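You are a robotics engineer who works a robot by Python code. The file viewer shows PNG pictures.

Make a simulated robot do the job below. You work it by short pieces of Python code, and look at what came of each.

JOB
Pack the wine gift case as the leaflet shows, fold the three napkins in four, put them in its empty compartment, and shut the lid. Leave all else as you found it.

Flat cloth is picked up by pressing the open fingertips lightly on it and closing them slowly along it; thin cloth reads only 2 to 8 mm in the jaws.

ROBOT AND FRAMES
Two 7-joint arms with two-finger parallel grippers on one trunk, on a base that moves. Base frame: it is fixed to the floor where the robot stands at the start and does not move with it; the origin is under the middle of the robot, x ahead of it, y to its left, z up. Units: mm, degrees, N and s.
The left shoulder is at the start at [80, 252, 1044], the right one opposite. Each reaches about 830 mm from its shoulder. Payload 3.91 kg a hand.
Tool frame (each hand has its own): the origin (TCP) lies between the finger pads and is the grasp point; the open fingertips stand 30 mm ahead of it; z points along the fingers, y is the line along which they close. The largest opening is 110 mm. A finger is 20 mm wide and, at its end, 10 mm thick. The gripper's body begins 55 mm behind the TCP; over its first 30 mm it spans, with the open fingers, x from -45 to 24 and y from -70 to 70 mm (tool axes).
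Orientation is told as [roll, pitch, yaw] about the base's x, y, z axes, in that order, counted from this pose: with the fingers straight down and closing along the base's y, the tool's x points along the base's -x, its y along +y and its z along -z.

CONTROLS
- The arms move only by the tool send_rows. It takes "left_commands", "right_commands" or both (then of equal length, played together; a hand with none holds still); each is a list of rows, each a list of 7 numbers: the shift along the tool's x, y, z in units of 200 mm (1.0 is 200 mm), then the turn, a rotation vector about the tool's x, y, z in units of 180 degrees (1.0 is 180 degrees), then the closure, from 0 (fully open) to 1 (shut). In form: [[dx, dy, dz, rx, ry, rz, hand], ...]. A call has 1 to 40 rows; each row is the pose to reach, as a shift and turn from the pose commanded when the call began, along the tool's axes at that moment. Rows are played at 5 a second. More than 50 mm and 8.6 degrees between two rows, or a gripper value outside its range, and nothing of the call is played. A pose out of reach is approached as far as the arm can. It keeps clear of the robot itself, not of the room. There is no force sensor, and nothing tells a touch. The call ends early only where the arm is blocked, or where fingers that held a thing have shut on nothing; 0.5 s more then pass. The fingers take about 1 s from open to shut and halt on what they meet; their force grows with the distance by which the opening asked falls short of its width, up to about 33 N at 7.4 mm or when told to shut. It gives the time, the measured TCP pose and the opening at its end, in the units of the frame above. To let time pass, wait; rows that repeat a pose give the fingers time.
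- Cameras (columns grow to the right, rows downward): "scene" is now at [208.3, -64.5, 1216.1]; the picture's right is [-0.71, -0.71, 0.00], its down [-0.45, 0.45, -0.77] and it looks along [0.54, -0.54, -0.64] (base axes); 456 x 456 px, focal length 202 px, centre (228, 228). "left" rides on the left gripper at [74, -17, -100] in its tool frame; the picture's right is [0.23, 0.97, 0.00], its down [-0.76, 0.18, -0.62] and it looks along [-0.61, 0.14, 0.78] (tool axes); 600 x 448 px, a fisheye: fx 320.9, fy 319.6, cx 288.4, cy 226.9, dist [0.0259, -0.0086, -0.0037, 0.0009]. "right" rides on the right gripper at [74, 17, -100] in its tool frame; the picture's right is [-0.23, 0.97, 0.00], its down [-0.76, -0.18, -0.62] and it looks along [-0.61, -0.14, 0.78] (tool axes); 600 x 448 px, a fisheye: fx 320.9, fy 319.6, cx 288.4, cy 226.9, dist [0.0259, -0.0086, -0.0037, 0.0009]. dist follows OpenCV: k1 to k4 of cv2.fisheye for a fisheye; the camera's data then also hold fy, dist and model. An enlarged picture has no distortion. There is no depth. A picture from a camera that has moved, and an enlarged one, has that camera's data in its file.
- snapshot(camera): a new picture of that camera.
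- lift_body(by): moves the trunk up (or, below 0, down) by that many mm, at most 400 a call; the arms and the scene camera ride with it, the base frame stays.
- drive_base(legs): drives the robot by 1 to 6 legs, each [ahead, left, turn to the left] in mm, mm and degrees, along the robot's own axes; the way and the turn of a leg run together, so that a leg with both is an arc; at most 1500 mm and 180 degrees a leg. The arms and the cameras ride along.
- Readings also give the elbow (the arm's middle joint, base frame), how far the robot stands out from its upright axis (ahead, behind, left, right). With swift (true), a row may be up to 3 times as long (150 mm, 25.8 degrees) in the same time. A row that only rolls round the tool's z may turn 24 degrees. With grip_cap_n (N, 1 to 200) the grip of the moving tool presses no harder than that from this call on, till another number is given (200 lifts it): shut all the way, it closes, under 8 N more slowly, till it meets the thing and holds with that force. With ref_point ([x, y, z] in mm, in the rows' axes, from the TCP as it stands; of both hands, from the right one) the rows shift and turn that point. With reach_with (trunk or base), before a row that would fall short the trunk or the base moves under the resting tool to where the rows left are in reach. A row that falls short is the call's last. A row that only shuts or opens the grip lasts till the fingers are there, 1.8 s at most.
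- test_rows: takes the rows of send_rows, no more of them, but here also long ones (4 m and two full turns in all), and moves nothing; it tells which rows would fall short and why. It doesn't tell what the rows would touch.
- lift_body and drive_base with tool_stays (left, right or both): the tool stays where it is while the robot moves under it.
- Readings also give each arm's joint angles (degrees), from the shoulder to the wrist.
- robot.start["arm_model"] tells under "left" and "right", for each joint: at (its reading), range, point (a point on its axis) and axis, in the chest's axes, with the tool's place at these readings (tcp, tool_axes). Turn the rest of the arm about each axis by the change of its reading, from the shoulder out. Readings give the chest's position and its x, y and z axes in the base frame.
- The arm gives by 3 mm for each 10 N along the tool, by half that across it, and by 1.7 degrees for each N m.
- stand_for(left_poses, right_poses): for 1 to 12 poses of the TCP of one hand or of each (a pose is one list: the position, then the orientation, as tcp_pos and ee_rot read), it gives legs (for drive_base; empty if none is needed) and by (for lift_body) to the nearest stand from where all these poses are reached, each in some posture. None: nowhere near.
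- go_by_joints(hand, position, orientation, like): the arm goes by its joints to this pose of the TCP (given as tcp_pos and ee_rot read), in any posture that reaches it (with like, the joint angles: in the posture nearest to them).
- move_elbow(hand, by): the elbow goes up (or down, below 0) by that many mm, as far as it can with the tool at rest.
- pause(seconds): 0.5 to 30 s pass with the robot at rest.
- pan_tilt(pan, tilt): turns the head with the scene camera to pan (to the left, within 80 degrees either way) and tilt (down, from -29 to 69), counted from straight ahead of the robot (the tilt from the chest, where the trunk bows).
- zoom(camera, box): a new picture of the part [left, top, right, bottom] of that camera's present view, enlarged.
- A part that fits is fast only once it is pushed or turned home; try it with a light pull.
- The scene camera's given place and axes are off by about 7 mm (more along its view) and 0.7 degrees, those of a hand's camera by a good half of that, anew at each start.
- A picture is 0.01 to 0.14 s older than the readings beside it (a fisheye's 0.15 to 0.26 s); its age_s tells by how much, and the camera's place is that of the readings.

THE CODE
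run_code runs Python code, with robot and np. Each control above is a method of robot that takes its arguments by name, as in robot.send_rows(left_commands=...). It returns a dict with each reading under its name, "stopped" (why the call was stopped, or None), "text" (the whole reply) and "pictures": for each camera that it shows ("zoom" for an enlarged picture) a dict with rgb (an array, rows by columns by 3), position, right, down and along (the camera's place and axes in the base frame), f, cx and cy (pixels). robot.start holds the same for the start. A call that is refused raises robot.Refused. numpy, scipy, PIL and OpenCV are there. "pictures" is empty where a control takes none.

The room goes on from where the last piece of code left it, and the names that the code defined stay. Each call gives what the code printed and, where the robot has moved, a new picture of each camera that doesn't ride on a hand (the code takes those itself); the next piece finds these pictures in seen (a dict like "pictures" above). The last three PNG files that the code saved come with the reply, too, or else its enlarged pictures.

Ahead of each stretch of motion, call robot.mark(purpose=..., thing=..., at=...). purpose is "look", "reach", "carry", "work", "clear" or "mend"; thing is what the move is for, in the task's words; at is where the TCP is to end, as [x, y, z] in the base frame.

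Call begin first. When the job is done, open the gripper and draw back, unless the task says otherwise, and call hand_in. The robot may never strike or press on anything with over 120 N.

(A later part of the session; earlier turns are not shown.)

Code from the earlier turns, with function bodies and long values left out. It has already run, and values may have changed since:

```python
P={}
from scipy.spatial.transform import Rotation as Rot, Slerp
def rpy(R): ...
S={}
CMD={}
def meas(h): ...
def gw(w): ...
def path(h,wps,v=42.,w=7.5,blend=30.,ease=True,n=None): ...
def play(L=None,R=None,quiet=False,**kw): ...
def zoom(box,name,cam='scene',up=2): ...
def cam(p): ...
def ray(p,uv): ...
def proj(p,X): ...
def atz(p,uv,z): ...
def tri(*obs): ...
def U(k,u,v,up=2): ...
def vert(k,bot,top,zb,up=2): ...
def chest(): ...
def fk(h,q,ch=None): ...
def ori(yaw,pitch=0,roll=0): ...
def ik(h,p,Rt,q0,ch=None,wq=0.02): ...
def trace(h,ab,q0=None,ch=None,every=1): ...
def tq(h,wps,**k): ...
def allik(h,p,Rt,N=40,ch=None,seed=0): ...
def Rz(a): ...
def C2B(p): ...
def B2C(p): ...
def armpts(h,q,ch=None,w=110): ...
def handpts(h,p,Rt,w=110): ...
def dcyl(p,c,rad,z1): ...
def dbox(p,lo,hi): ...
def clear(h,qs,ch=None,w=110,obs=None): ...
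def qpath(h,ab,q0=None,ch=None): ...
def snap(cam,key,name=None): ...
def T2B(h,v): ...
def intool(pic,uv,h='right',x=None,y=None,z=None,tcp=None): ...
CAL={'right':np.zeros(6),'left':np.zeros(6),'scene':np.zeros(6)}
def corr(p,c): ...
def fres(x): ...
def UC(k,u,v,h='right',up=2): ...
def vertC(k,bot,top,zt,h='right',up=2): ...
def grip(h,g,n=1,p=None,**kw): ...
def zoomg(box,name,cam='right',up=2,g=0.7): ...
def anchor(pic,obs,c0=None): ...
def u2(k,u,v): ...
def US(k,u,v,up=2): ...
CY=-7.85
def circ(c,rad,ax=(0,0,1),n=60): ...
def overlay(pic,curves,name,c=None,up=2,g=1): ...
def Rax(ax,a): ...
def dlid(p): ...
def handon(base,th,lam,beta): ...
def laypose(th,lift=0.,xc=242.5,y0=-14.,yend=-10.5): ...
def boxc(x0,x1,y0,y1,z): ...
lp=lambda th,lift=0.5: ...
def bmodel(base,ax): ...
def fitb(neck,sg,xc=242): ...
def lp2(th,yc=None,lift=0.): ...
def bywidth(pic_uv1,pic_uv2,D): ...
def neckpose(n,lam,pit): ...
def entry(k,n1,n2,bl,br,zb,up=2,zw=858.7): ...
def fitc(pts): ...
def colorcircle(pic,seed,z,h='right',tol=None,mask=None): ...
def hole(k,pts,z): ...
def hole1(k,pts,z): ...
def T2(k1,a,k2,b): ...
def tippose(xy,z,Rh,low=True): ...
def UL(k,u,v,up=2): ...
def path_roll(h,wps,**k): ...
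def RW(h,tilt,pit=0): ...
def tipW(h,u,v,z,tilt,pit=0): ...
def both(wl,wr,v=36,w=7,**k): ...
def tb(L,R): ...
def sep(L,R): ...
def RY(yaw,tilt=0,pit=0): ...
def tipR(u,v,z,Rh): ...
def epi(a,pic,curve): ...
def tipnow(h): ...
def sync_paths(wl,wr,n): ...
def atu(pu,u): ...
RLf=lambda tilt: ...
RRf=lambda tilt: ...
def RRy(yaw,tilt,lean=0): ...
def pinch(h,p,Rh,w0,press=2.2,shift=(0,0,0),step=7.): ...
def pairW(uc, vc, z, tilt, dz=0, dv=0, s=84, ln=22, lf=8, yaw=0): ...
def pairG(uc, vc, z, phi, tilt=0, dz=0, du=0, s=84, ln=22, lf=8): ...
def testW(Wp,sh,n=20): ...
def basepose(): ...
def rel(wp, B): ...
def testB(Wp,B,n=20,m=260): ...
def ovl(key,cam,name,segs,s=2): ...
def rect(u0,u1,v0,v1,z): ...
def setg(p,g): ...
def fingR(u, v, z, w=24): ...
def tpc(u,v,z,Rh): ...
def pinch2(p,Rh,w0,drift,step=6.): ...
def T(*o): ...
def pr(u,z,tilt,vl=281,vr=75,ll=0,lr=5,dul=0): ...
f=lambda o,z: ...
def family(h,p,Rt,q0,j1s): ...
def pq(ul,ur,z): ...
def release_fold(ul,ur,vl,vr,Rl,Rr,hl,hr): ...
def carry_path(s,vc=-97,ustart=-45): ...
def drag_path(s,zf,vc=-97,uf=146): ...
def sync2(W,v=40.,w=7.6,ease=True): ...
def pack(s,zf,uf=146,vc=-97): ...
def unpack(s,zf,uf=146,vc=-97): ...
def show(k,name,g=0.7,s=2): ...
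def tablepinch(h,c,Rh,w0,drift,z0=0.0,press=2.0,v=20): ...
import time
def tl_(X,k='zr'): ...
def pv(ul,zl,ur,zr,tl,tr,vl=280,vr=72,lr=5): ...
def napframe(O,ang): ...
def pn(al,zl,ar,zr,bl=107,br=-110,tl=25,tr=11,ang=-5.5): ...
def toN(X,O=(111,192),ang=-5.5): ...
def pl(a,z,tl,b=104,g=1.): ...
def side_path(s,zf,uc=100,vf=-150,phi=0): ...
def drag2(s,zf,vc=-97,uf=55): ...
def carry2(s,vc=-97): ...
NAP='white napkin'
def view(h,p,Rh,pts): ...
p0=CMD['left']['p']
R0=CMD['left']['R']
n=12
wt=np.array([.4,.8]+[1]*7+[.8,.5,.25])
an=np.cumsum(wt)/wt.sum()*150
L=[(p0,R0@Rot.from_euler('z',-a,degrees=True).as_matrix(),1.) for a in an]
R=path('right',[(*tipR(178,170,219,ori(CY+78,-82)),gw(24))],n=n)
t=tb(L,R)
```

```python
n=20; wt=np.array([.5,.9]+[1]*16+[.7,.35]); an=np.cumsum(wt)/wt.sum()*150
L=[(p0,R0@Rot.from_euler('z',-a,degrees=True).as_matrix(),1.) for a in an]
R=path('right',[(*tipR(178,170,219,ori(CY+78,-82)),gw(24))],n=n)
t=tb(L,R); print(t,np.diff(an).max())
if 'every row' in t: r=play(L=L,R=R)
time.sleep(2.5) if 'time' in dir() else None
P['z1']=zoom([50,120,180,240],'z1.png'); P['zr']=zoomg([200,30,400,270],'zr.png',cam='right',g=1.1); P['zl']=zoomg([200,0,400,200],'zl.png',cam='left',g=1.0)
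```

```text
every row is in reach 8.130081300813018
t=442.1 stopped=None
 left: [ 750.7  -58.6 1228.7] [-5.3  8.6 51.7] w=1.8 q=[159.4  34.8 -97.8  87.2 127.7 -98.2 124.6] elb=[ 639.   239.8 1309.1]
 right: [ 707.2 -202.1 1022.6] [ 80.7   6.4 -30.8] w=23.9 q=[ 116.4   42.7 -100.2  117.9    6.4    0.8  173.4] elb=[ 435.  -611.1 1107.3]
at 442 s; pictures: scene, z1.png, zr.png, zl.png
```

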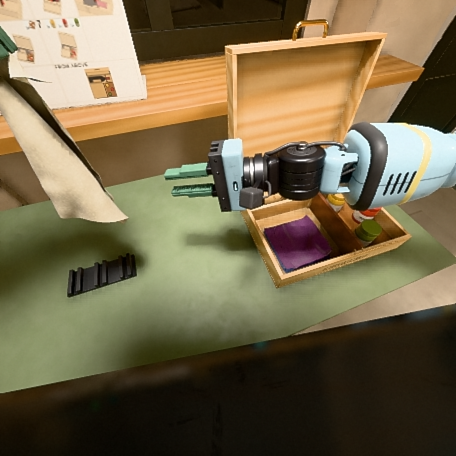

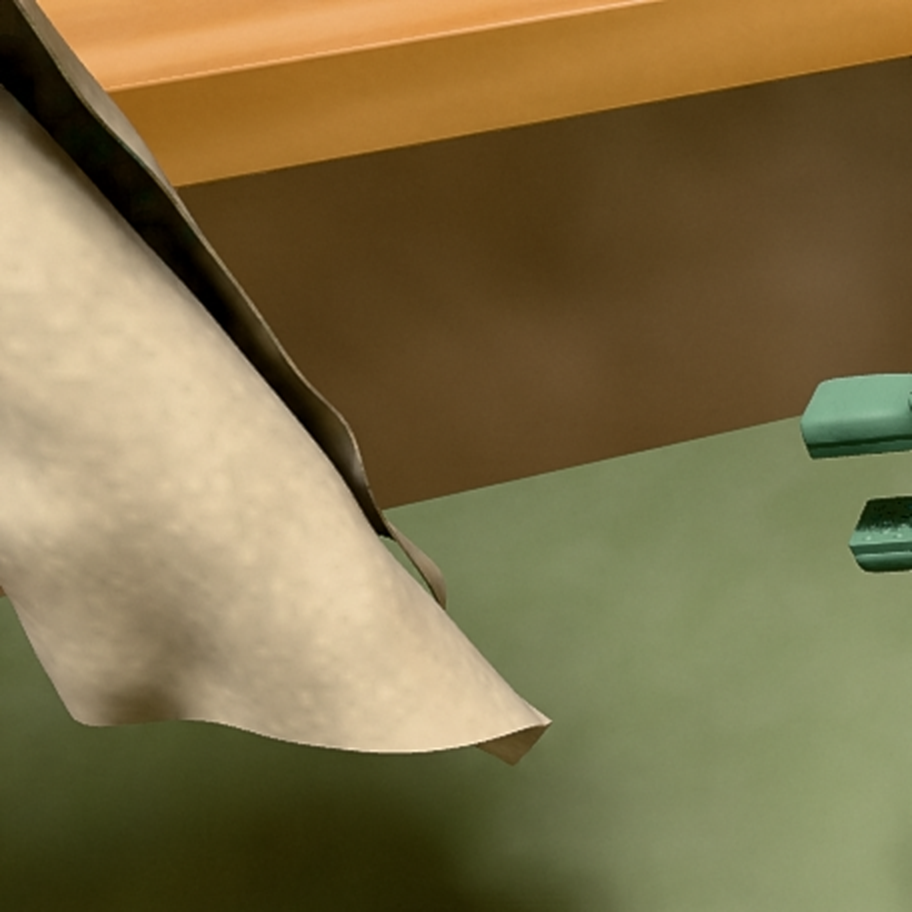

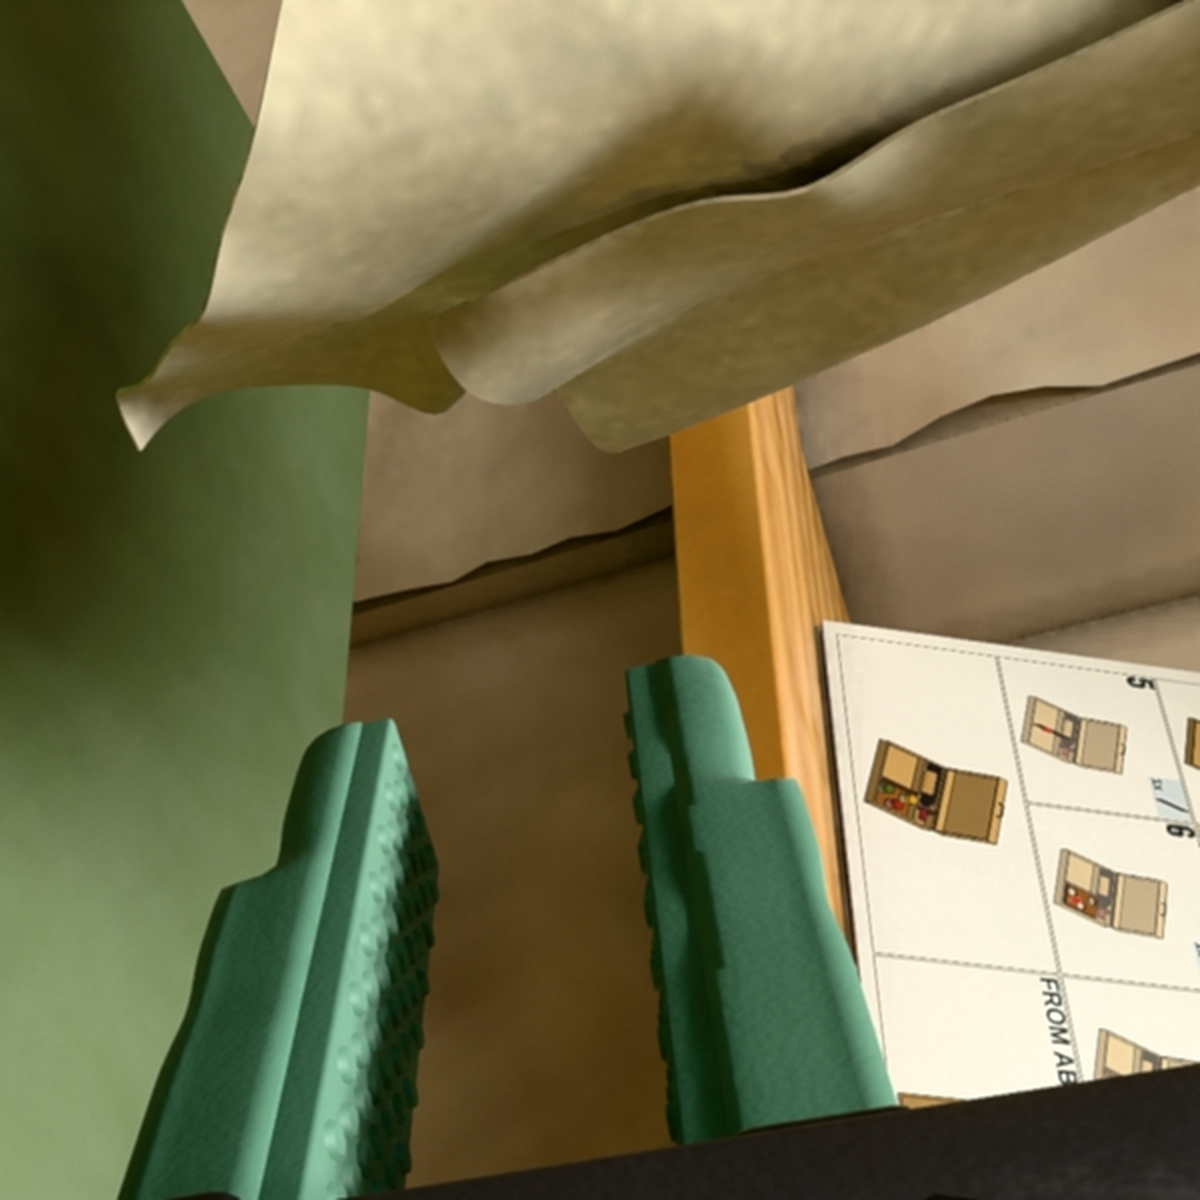

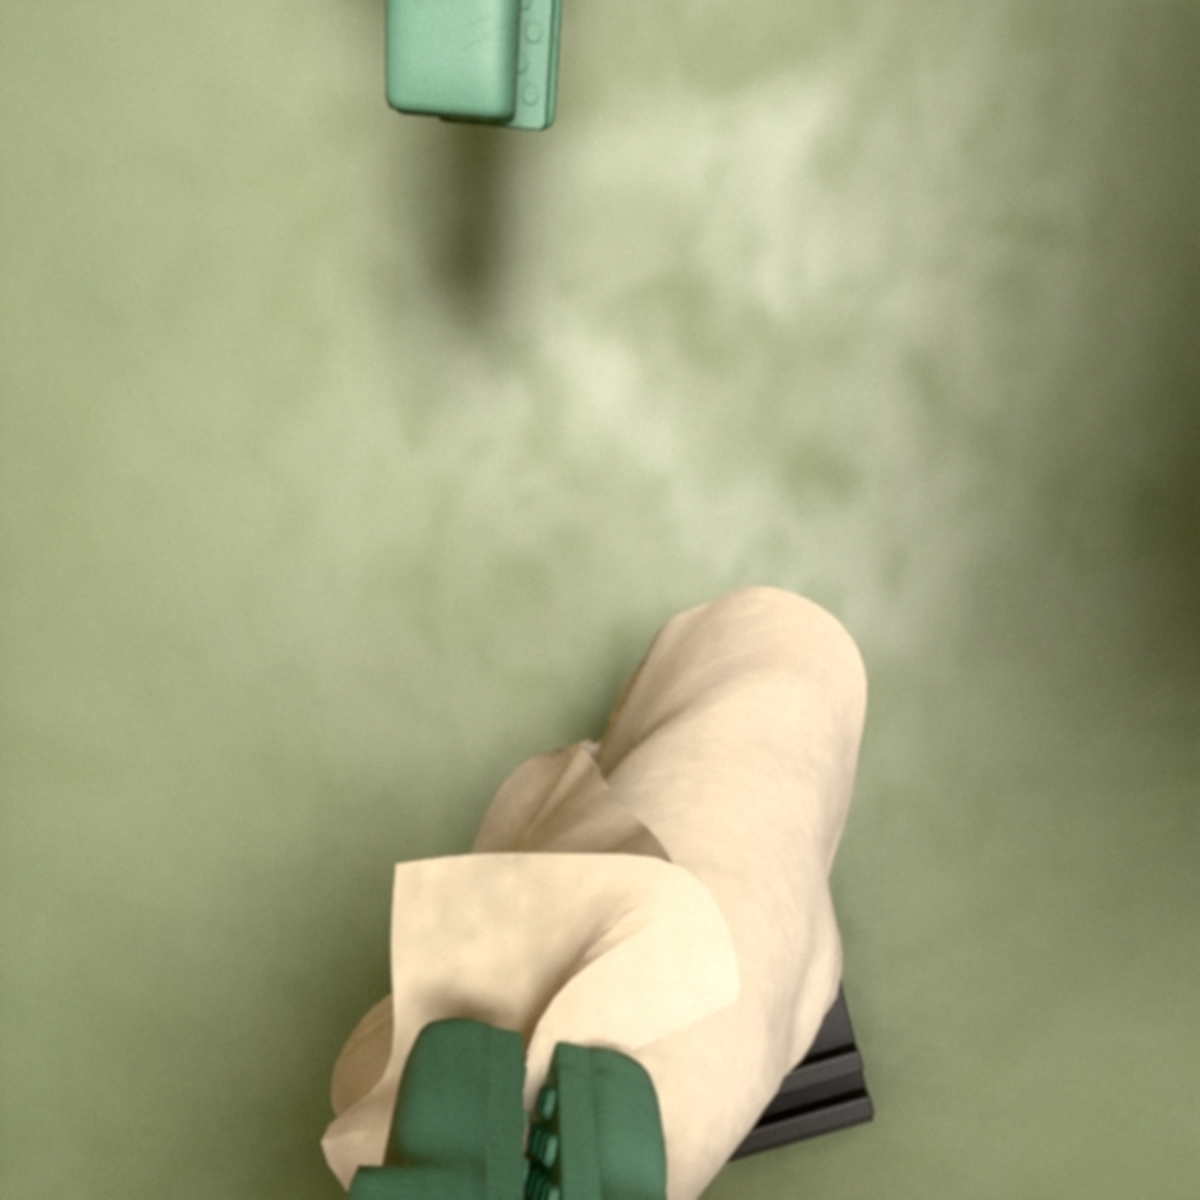

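```python
R0=np.diag([-1.,1.,-1.])
for h in ('left','right'):
    print(h,np.degrees(Rot.from_matrix(meas(h)[1].T@CMD[h]['R']).magnitude()))
import types
used=set()
for nm,fn in list(globals().items()):
    if isinstance(fn,types.FunctionType) and fn.__globals__ is globals(): used|={x for x in fn.__code__.co_names if x in globals() and not callable(globals()[x])}
print(sorted(used))
P['z1']=zoom([50,120,180,240],'z1.png'); P['zr']=zoomg([200,30,400,270],'zr.png',cam='right',g=1.1); P['zl']=zoomg([200,0,400,200],'zl.png',cam='left',g=1.0)
```

```text
left 0.26495219129431674
right 0.1784661538870158
['AM', 'CAL', 'CMD', 'CO', 'CY', 'DEP', 'Image', 'ImageDraw', 'LEAN', 'NAP', 'OBS', 'P', 'R0', 'RB', 'Rt', 'S', 'SG', 'XB', 'ZT', 'cv2', 'ex', 'ey', 'fo', 'np', 'pc', 'r_', 'robot', 'save']
at 442 s; pictures: z1.png, zr.png, zl.png
```

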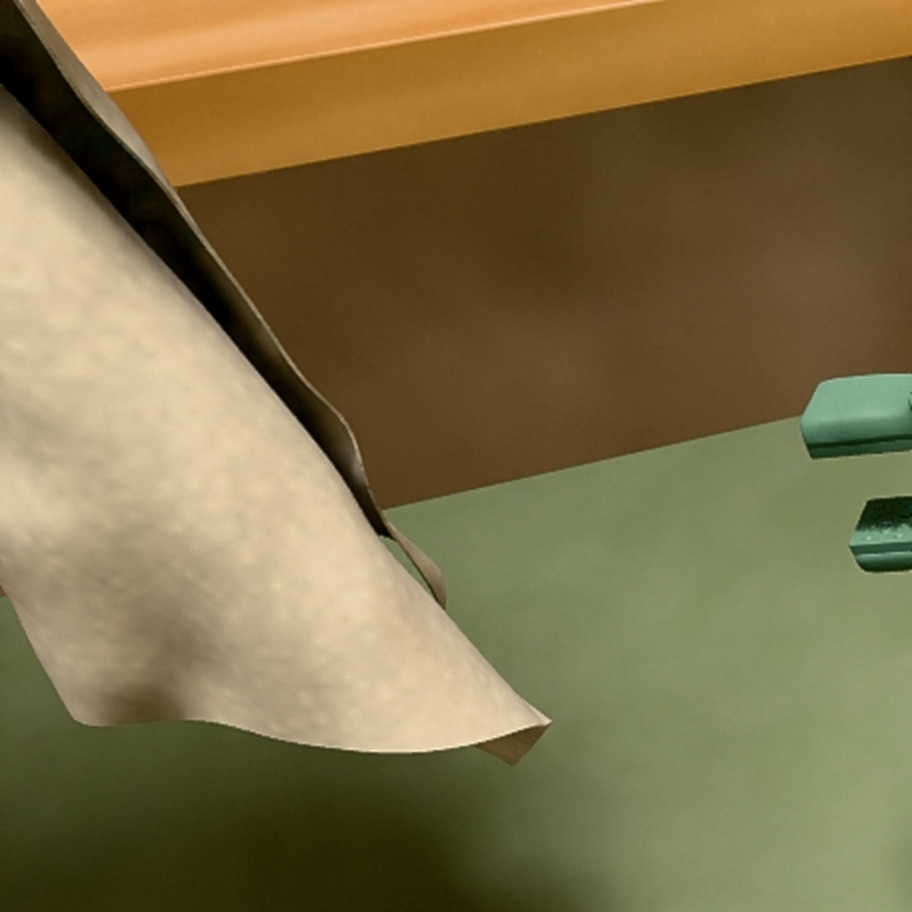

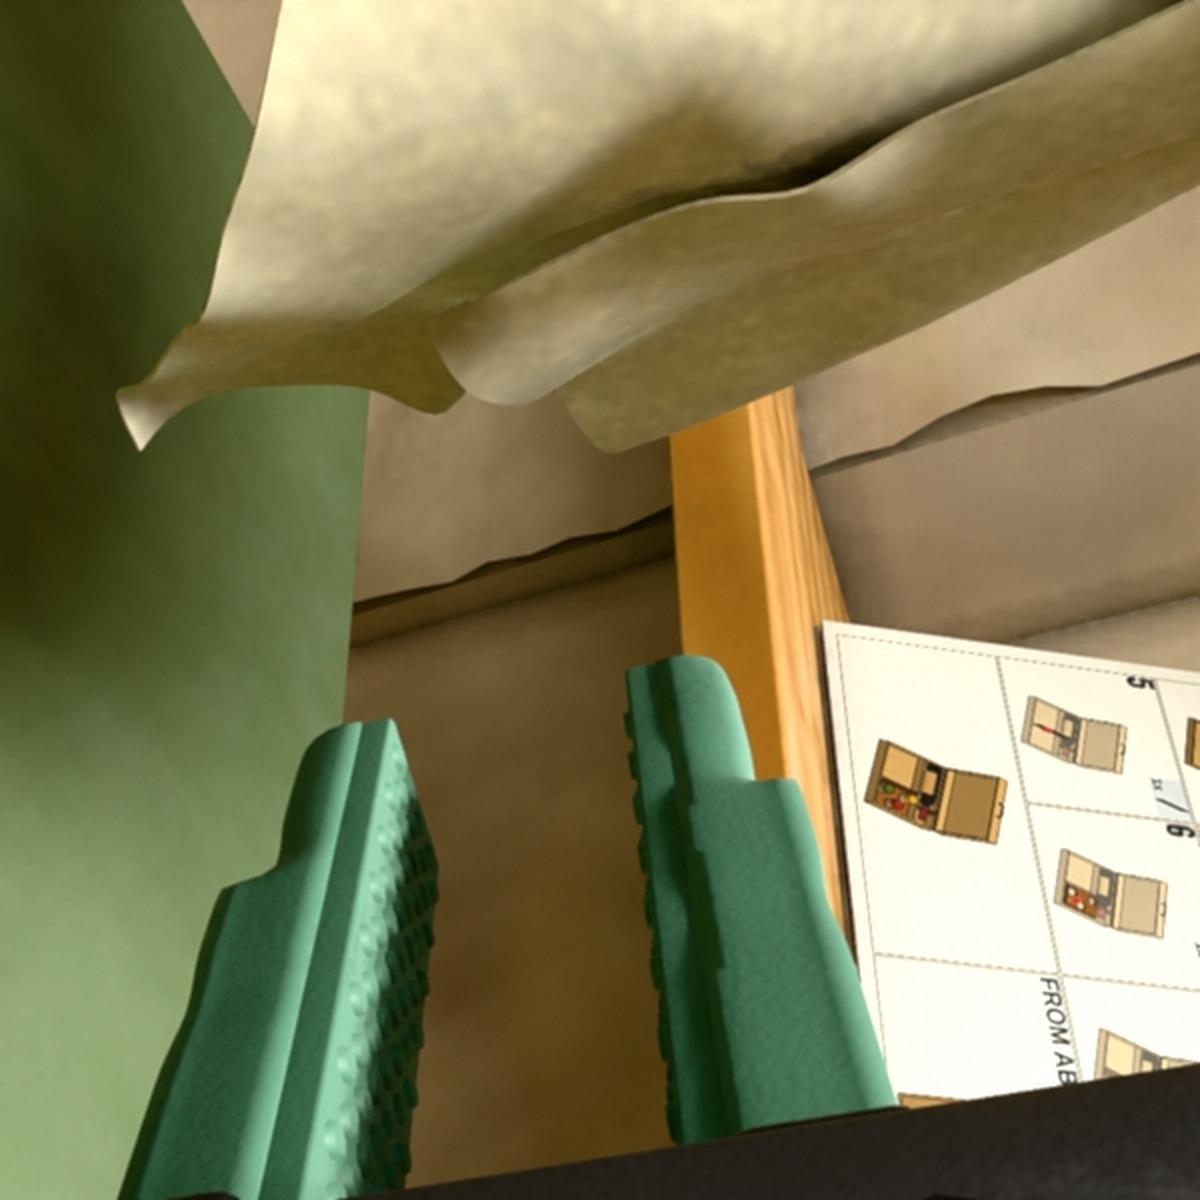

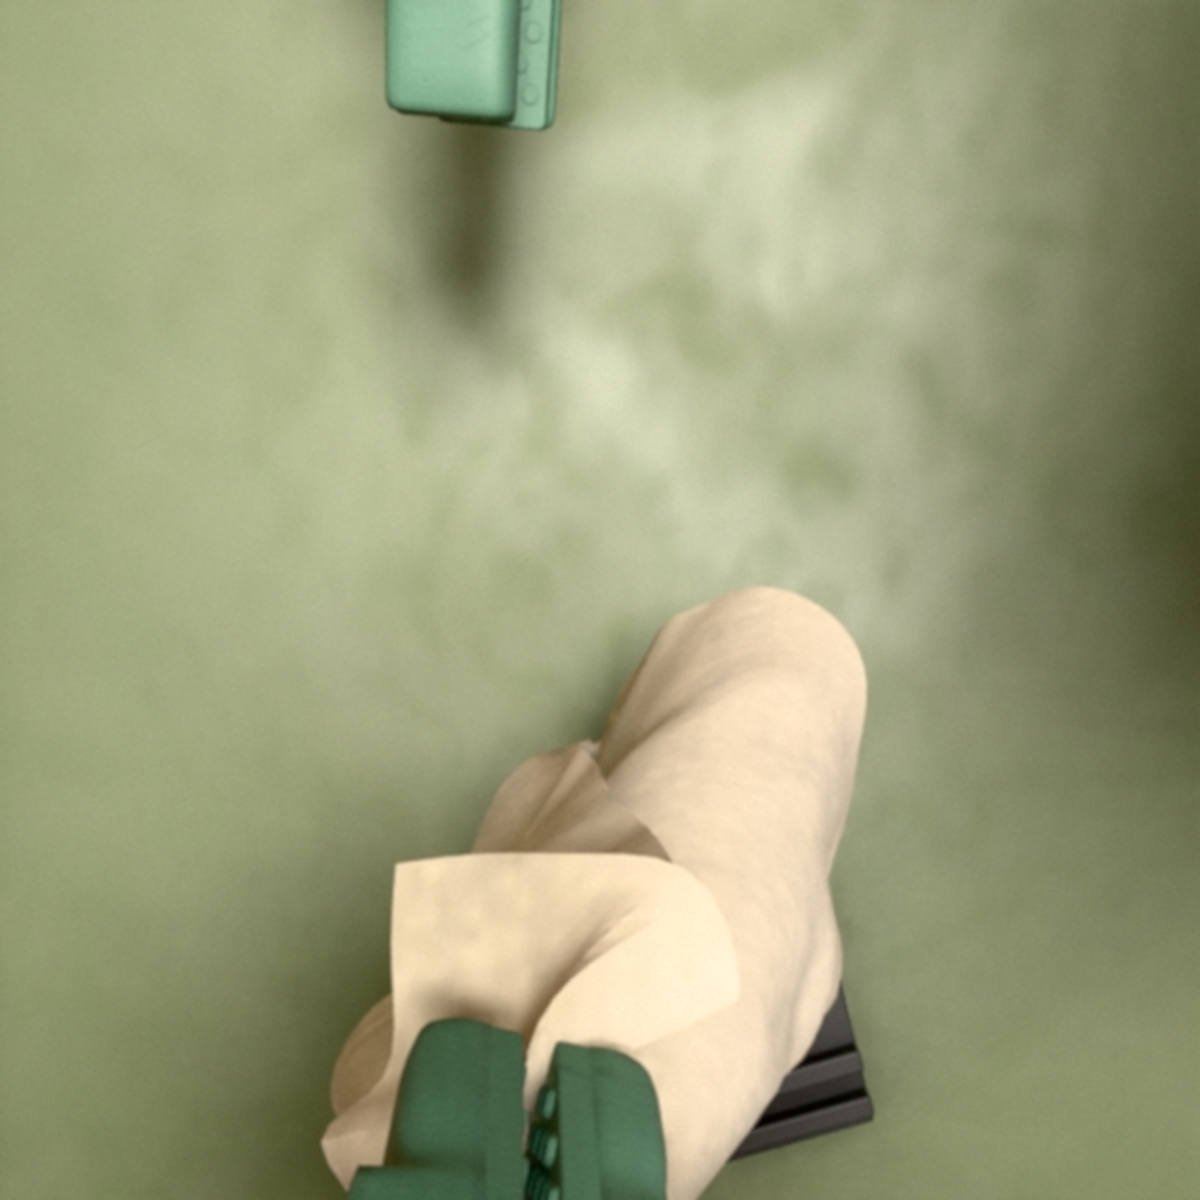

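```python
curve=[(445,607),(420,570),(388,530),(368,490),(352,432),(335,410),(300,375),(250,310),(200,240),(140,160),(90,100),(30,20)]
for px in ((438,315),(500,288),(600,235),(700,202),(800,190),(870,145),(1000,82)):
    X,e,uv=epi(UC('zr',*px),corr(P['z1'],CAL['scene']),curve); print(px,B2C(X).round(1),round(e,1),uv.round())
print('low edge',[ (B2C(epi(UC('zr',*px),corr(P['z1'],CAL['scene']),[(388,530),(420,570),(445,607),(440,570),(400,530)])[0]).round(1)) for px in ((465,390),(510,404))])
print('bottom',T(UC('zr',141,450),US('z1',514,766)), T(UC('zr',118,395),US('z1',550,722)))
print('left cam',T(UL('zl',585,745),UC('zr',700,202)),T(UL('zl',608,780),UC('zr',800,190)))
P['zr2']=zoomg([250,60,350,140],'zr2.png',cam='right',g=0.9); P['zl2']=zoomg([270,95,340,165],'zl2.png',cam='left',g=1.5);P['z2']=zoom([88,170,128,210],'z2.png')
```

```text
(438, 315) [189.3 275.  196.9] 0.1 [445. 607.]
(500, 288) [188.2 274.6 208.1] 0.2 [426. 579.]
(600, 235) [185.3 274.3 225.4] 0.2 [393. 537.]
(700, 202) [184.5 272.7 240.8] 0.2 [368. 490.]
(800, 190) [185.7 269.2 254.9] 0.2 [353. 434.]
(870, 145) [182.  268.1 265. ] 0.1 [334. 409.]
(1000, 82) [181.3 270.4 282.4] 0.1 [277. 345.]
low edge [array([208.6, 282.6, 192.8]), array([216.9, 286.6, 197.8])]
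bottom (array([199.5, 287.1, 126.6]), array([4.1, 4.1])) (array([182.3, 267.2, 147.7]), array([4.2, 4.2]))
left cam (array([183.8, 272.5, 240.9]), array([0.5, 0.5])) (array([184.1, 275.5, 254.8]), array([4.6, 4.6]))
at 442 s; pictures: zr2.png, zl2.png, z2.png
```

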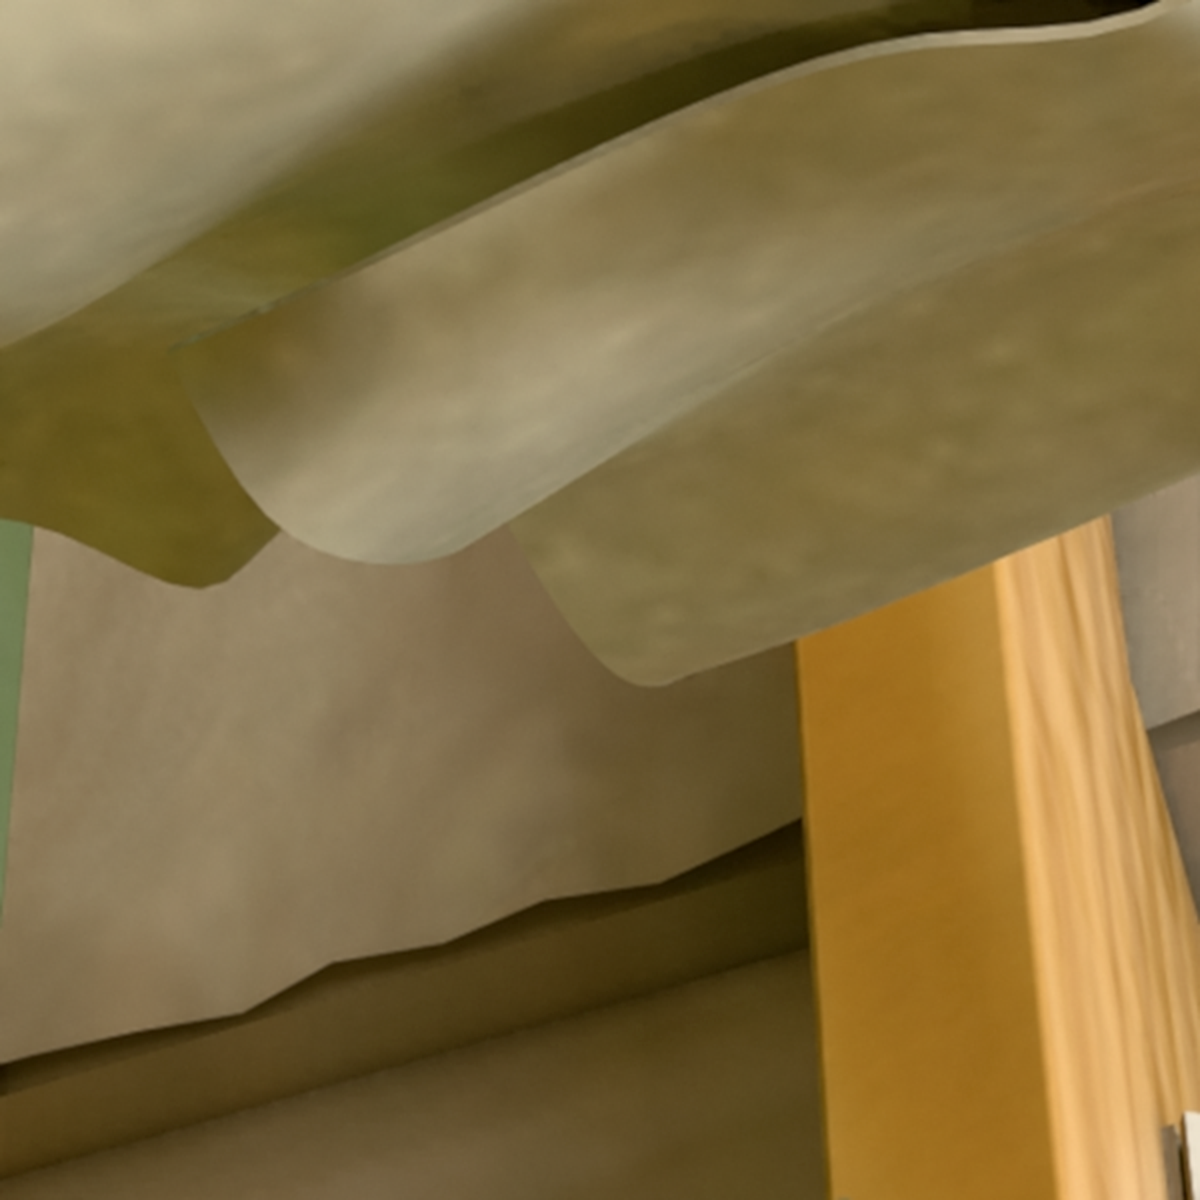

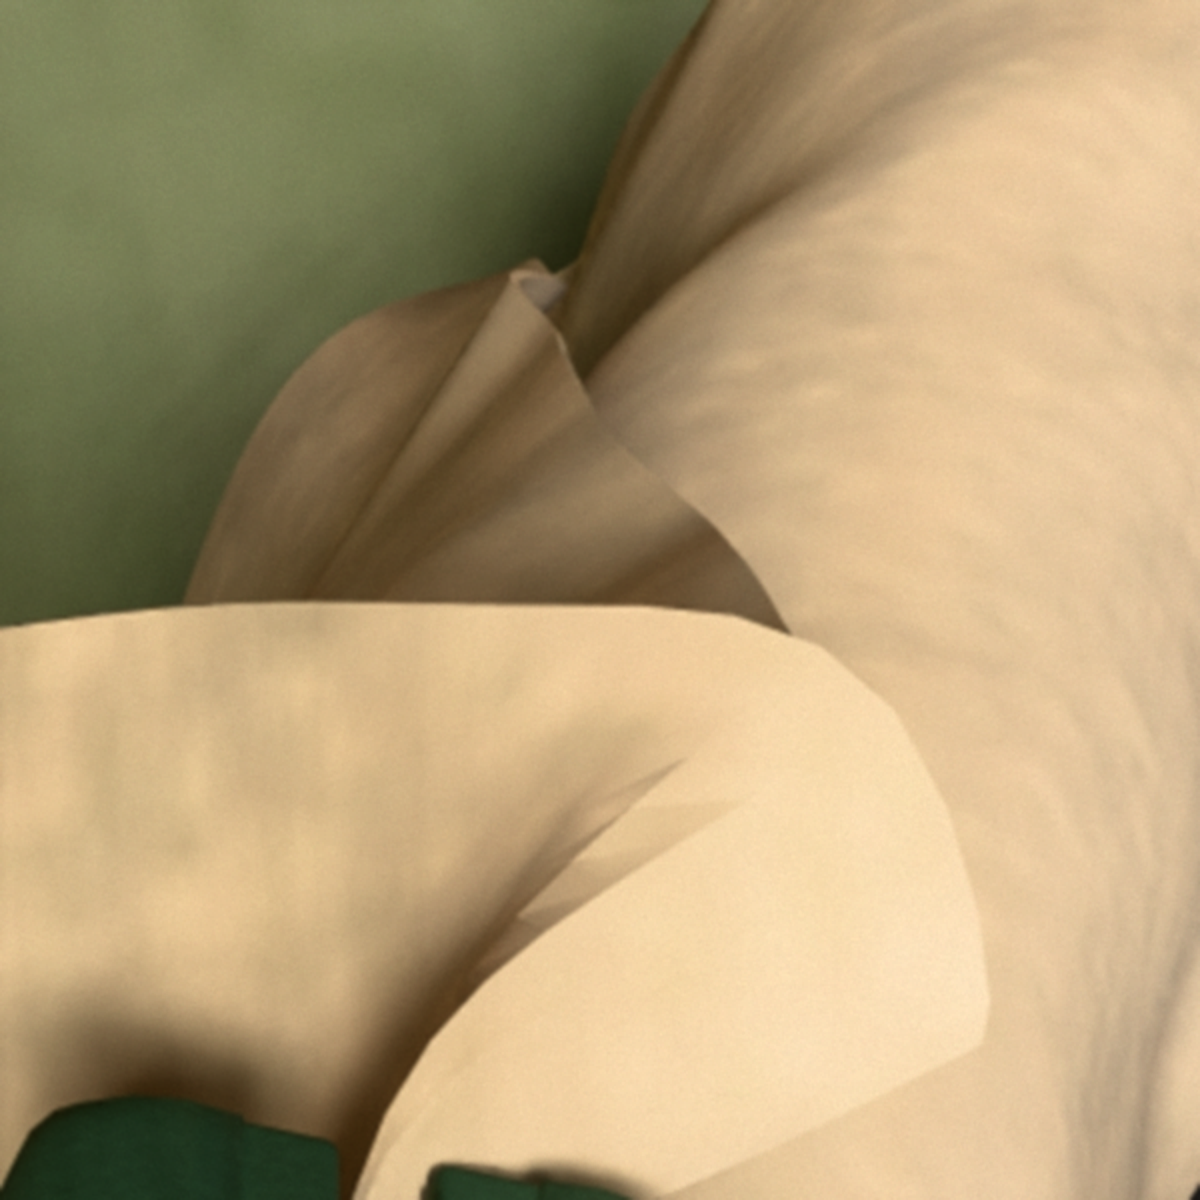

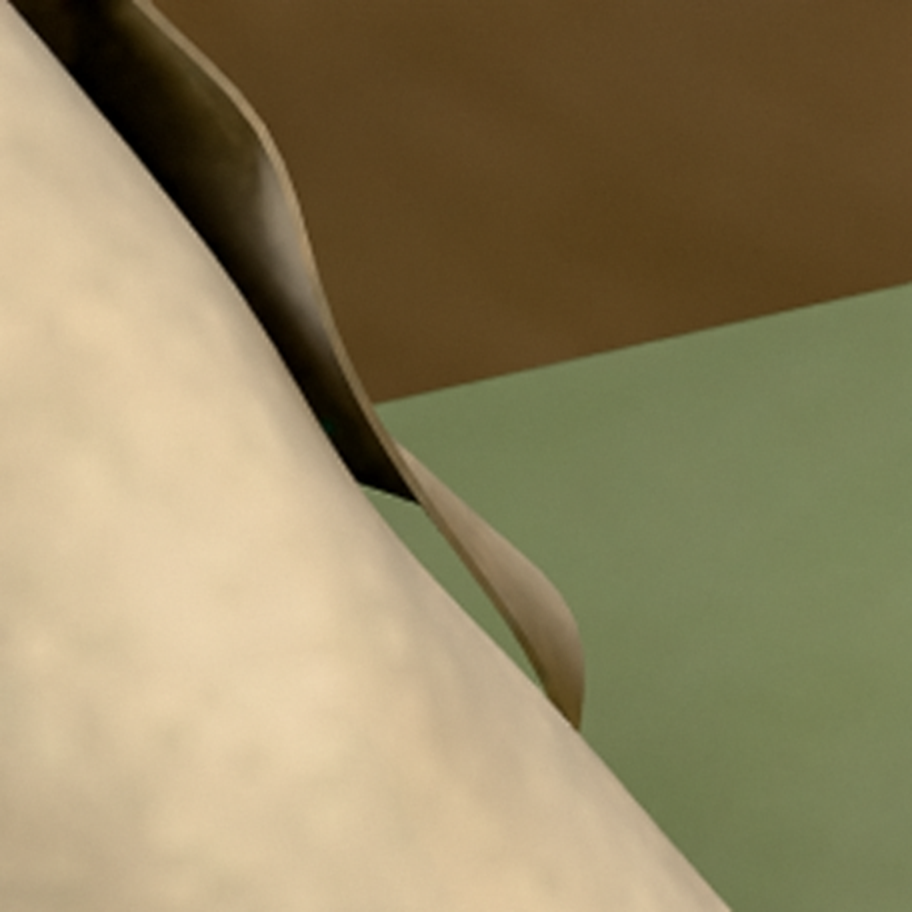

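```python
Rl1=ori(CY+66,-14,4)
wl=[(*tipR(190,285,400,Rl1),1.)]; wr=[(*tipR(180,178,217,ori(CY+78,-82)),gw(24))]
L,R=both(wl,wr,v=36,w=8); t=tb(L,R); ql=qpath('left',L); qr=qpath('right',R)
print(len(L),t,np.round(ql[-1]),np.round(qr[-1]),[round(fk('right',q)[2][3][2]) for q in qr]); clear('right',qr)
```

```text
14 every row is in reach [ 163.   21. -105.   80.  123. -112.  130.] [103.  40. -84. 109. -37.  20. 114.] [1104, 1099, 1094, 1090, 1085, 1080, 1075, 1071, 1067, 1063, 1059, 1055, 1053, 1052]
{'lid': (97, 'body', 9), 'case': (67, 'cam', 13), 'table': (122, 'cam', 13)}
at 442 s; pictures: scene
```

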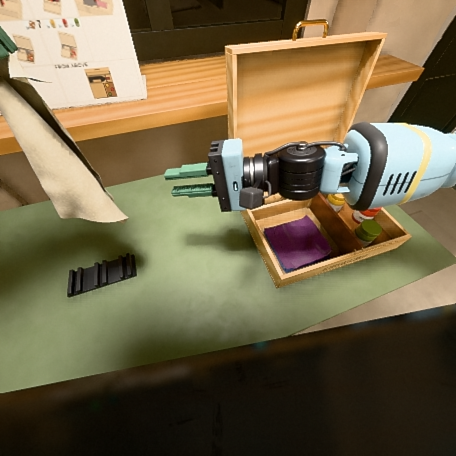

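```python
robot.mark(purpose='mend',thing=NAP,at=list(wr[0][0]))
r=play(L=L,R=R)
import time; time.sleep(3)
P['z1']=zoom([50,120,180,240],'z1.png'); P['zr']=zoomg([200,30,400,270],'zr.png',cam='right',g=1.1); P['zl']=zoomg([200,0,400,200],'zl.png',cam='left',g=1.3)
```

```text
t=445.7 stopped=None
 left: [ 747.9  -70.9 1227.9] [  4.  -14.   58.3] w=1.8 q=[ 163.5   20.6 -105.7   80.5  122.8 -111.4  130.2] elb=[ 629.1  165.  1343. ]
 right: [ 715.3 -196.2 1019.8] [  0.1 -82.2  69.9] w=23.9 q=[106.8  40.2 -88.8 109.3 -26.9  17.7 105.1] elb=[ 443.  -600.  1066.9]
at 446 s; pictures: scene, z1.png, zr.png, zl.png
```

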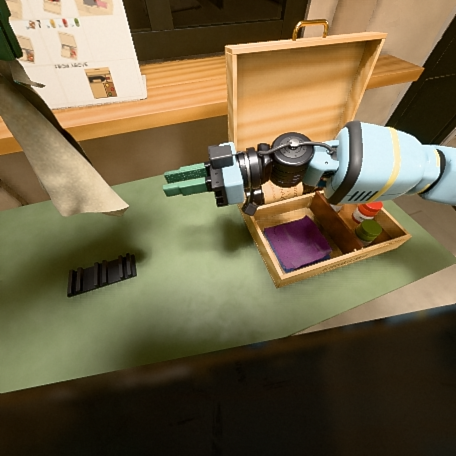

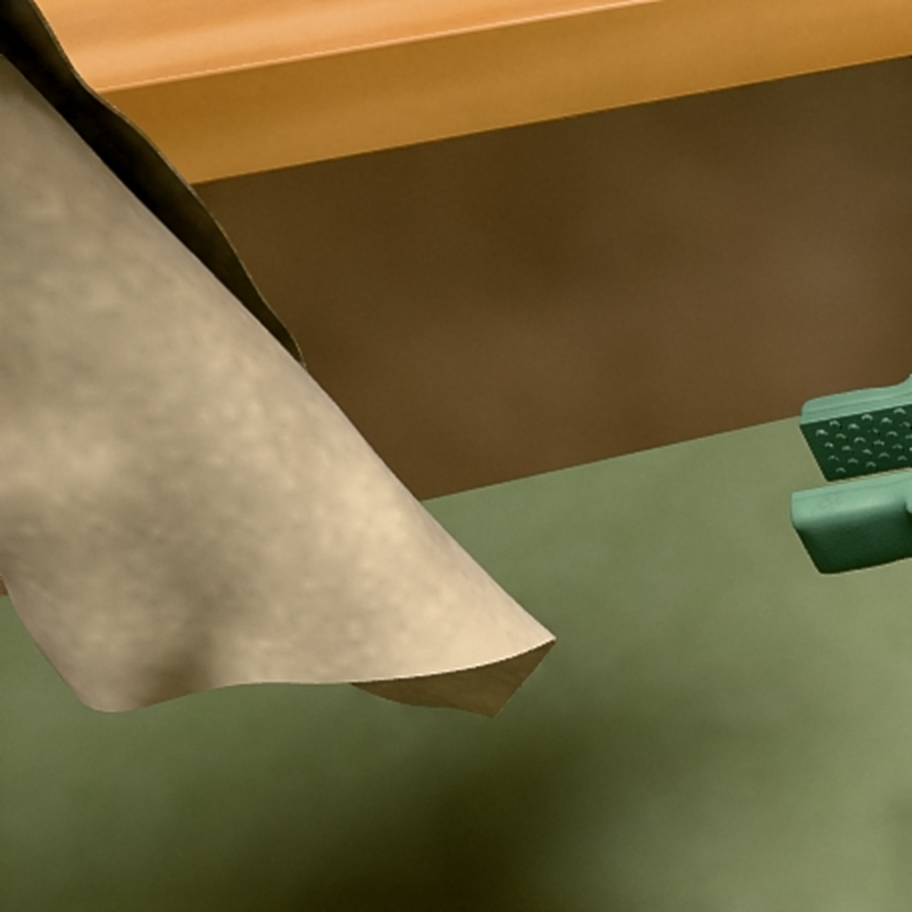

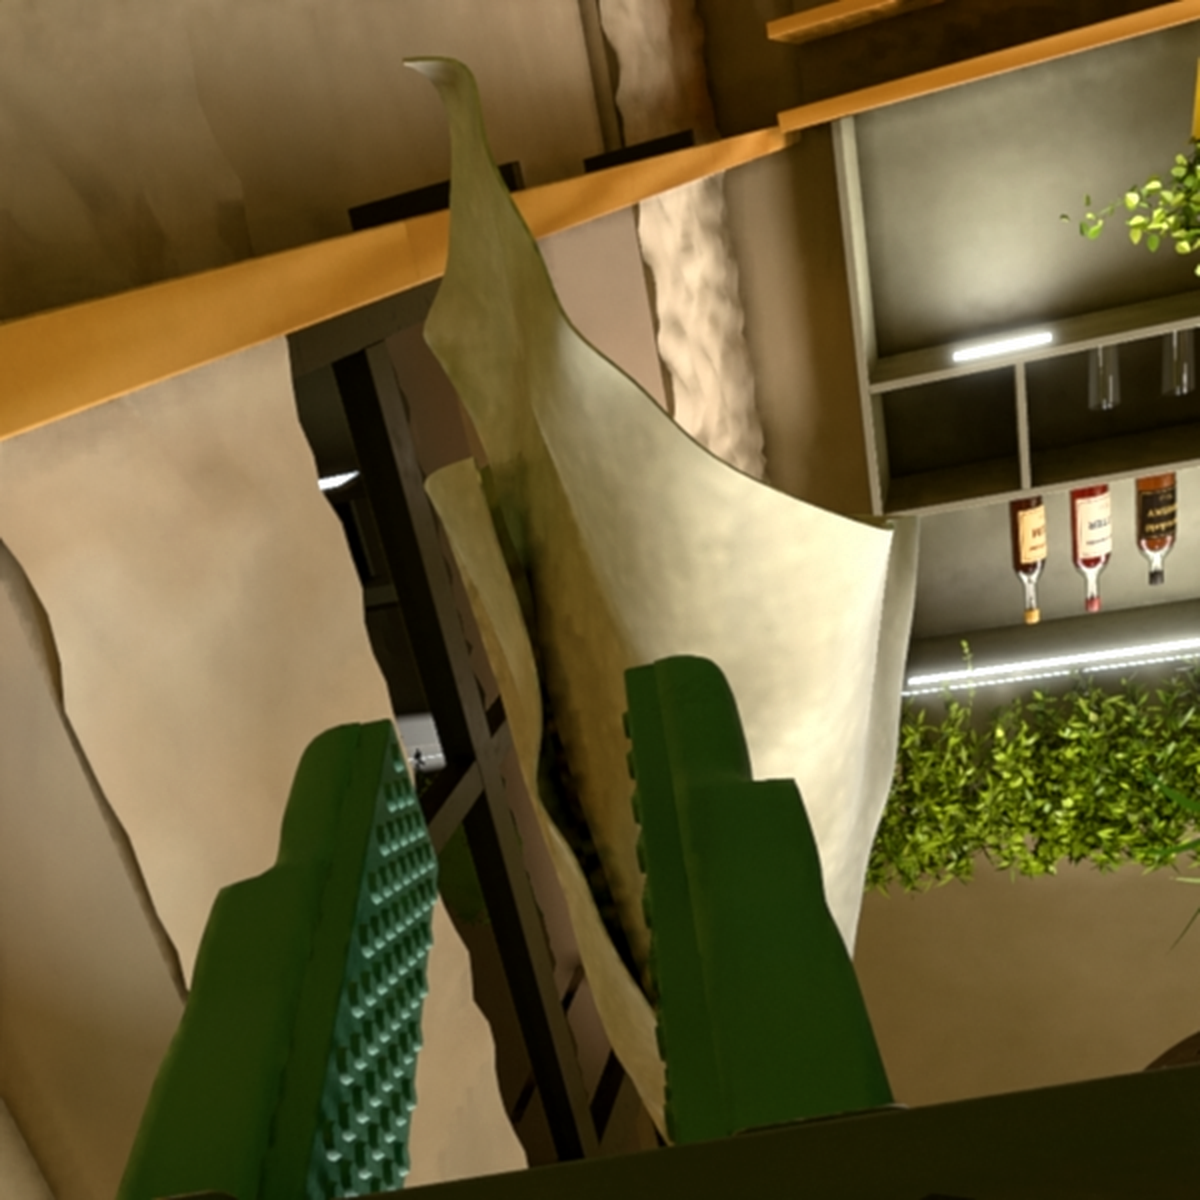

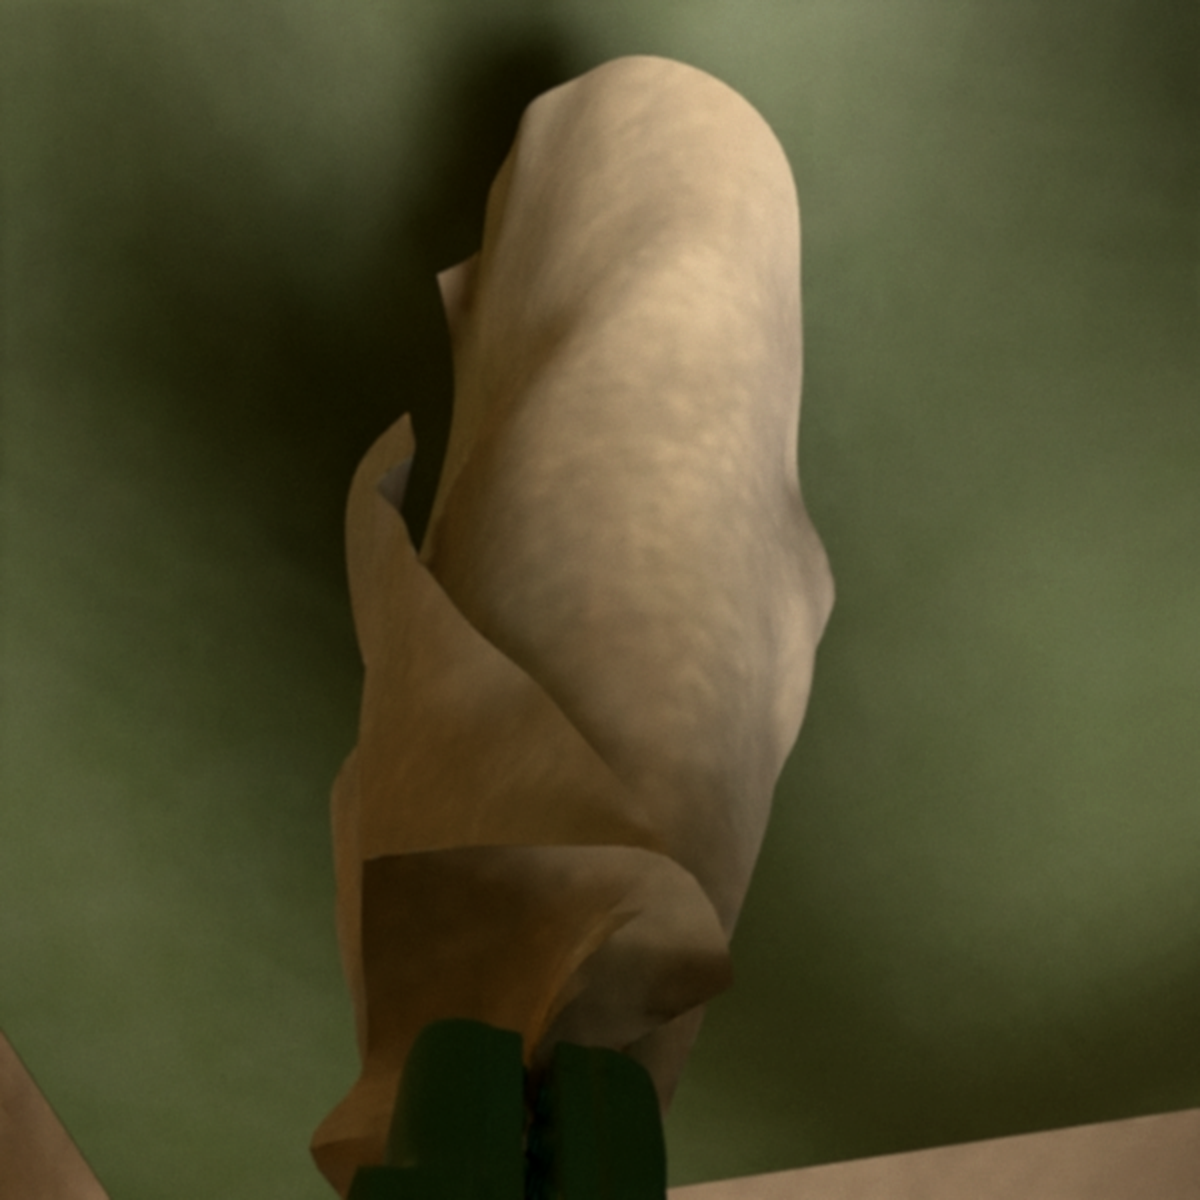

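```python
print('corner',T(UC('zr',473,457),UL('zl',408,412)))
cl=[(408,412),(413,432),(415,450),(400,465),(378,487),(402,515),(420,560),(470,620),(530,672)]
pl_=corr(P['zl'],CAL['left'])
for px in ((482,500),(492,545),(520,620),(540,690),(538,780)):
    X,e,uv=epi(UC('zr',*px),pl_,cl); print(px,B2C(X).round(1),round(e,1),uv.round(),tl_(X))
X,e,uv=epi(UC('zr',425,485),pl_,[(408,412),(370,450),(350,485),(345,530),(352,600),(365,665)]); print('low edge',B2C(X).round(1),e,uv,tl_(X))
print('bottom',T(UC('zr',403,62),UL('zl',437,273),US('z1',495,716)))
print('lobe',T(UC('zr',890,530),US('z1',556,638)))
for px,z in (((455,400),215),((480,260),215),((430,550),215),((455,400),195),((480,260),195)): print(px,z,f(UL('zl',*px),z))
P['zr2']=zoomg([245,85,335,175],'zr2.png',cam='right',g=0.7); P['zl2']=zoomg([245,40,315,110],'zl2.png',cam='left',g=0.7)
```

```text
corner (array([213.6, 293.7, 200.1]), array([2.1, 2.1]))
(482, 500) [218.8 302.3 209.3] 0.0 [380. 485.] [ -9.9 -11.9 158.5]
(492, 545) [217.9 299.3 217.1] 0.1 [378. 487.] [-17.2 -11.6 154.3]
(520, 620) [214.5 295.5 231. ] 0.0 [387. 498.] [-30.4  -9.1 148.1]
(540, 690) [212.2 290.8 243.7] 0.0 [390. 501.] [-42.2  -7.8 141.4]
(538, 780) [212.4 281.8 258.2] 2.5 [378. 487.] [-55.5  -9.9 130.7]
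low edge [230.  309.9 205.7] 3.78558337057426 [345. 530.] [ -7.7 -21.3 168.7]
bottom (array([208. , 289.3, 139.2]), array([3.6, 2.9, 3.9]))
lobe (array([145.1, 242.2, 215.1]), array([3.7, 3.7]))
(455, 400) 215 [200.9 288.4 215. ]
(480, 260) 215 [192.1 268.4 215. ]
(430, 550) 215 [211.5 313.2 215. ]
(455, 400) 195 [203.  295.9 195. ]
(480, 260) 195 [193.6 274.5 195. ]
at 446 s; pictures: zr2.png, zl2.png
```

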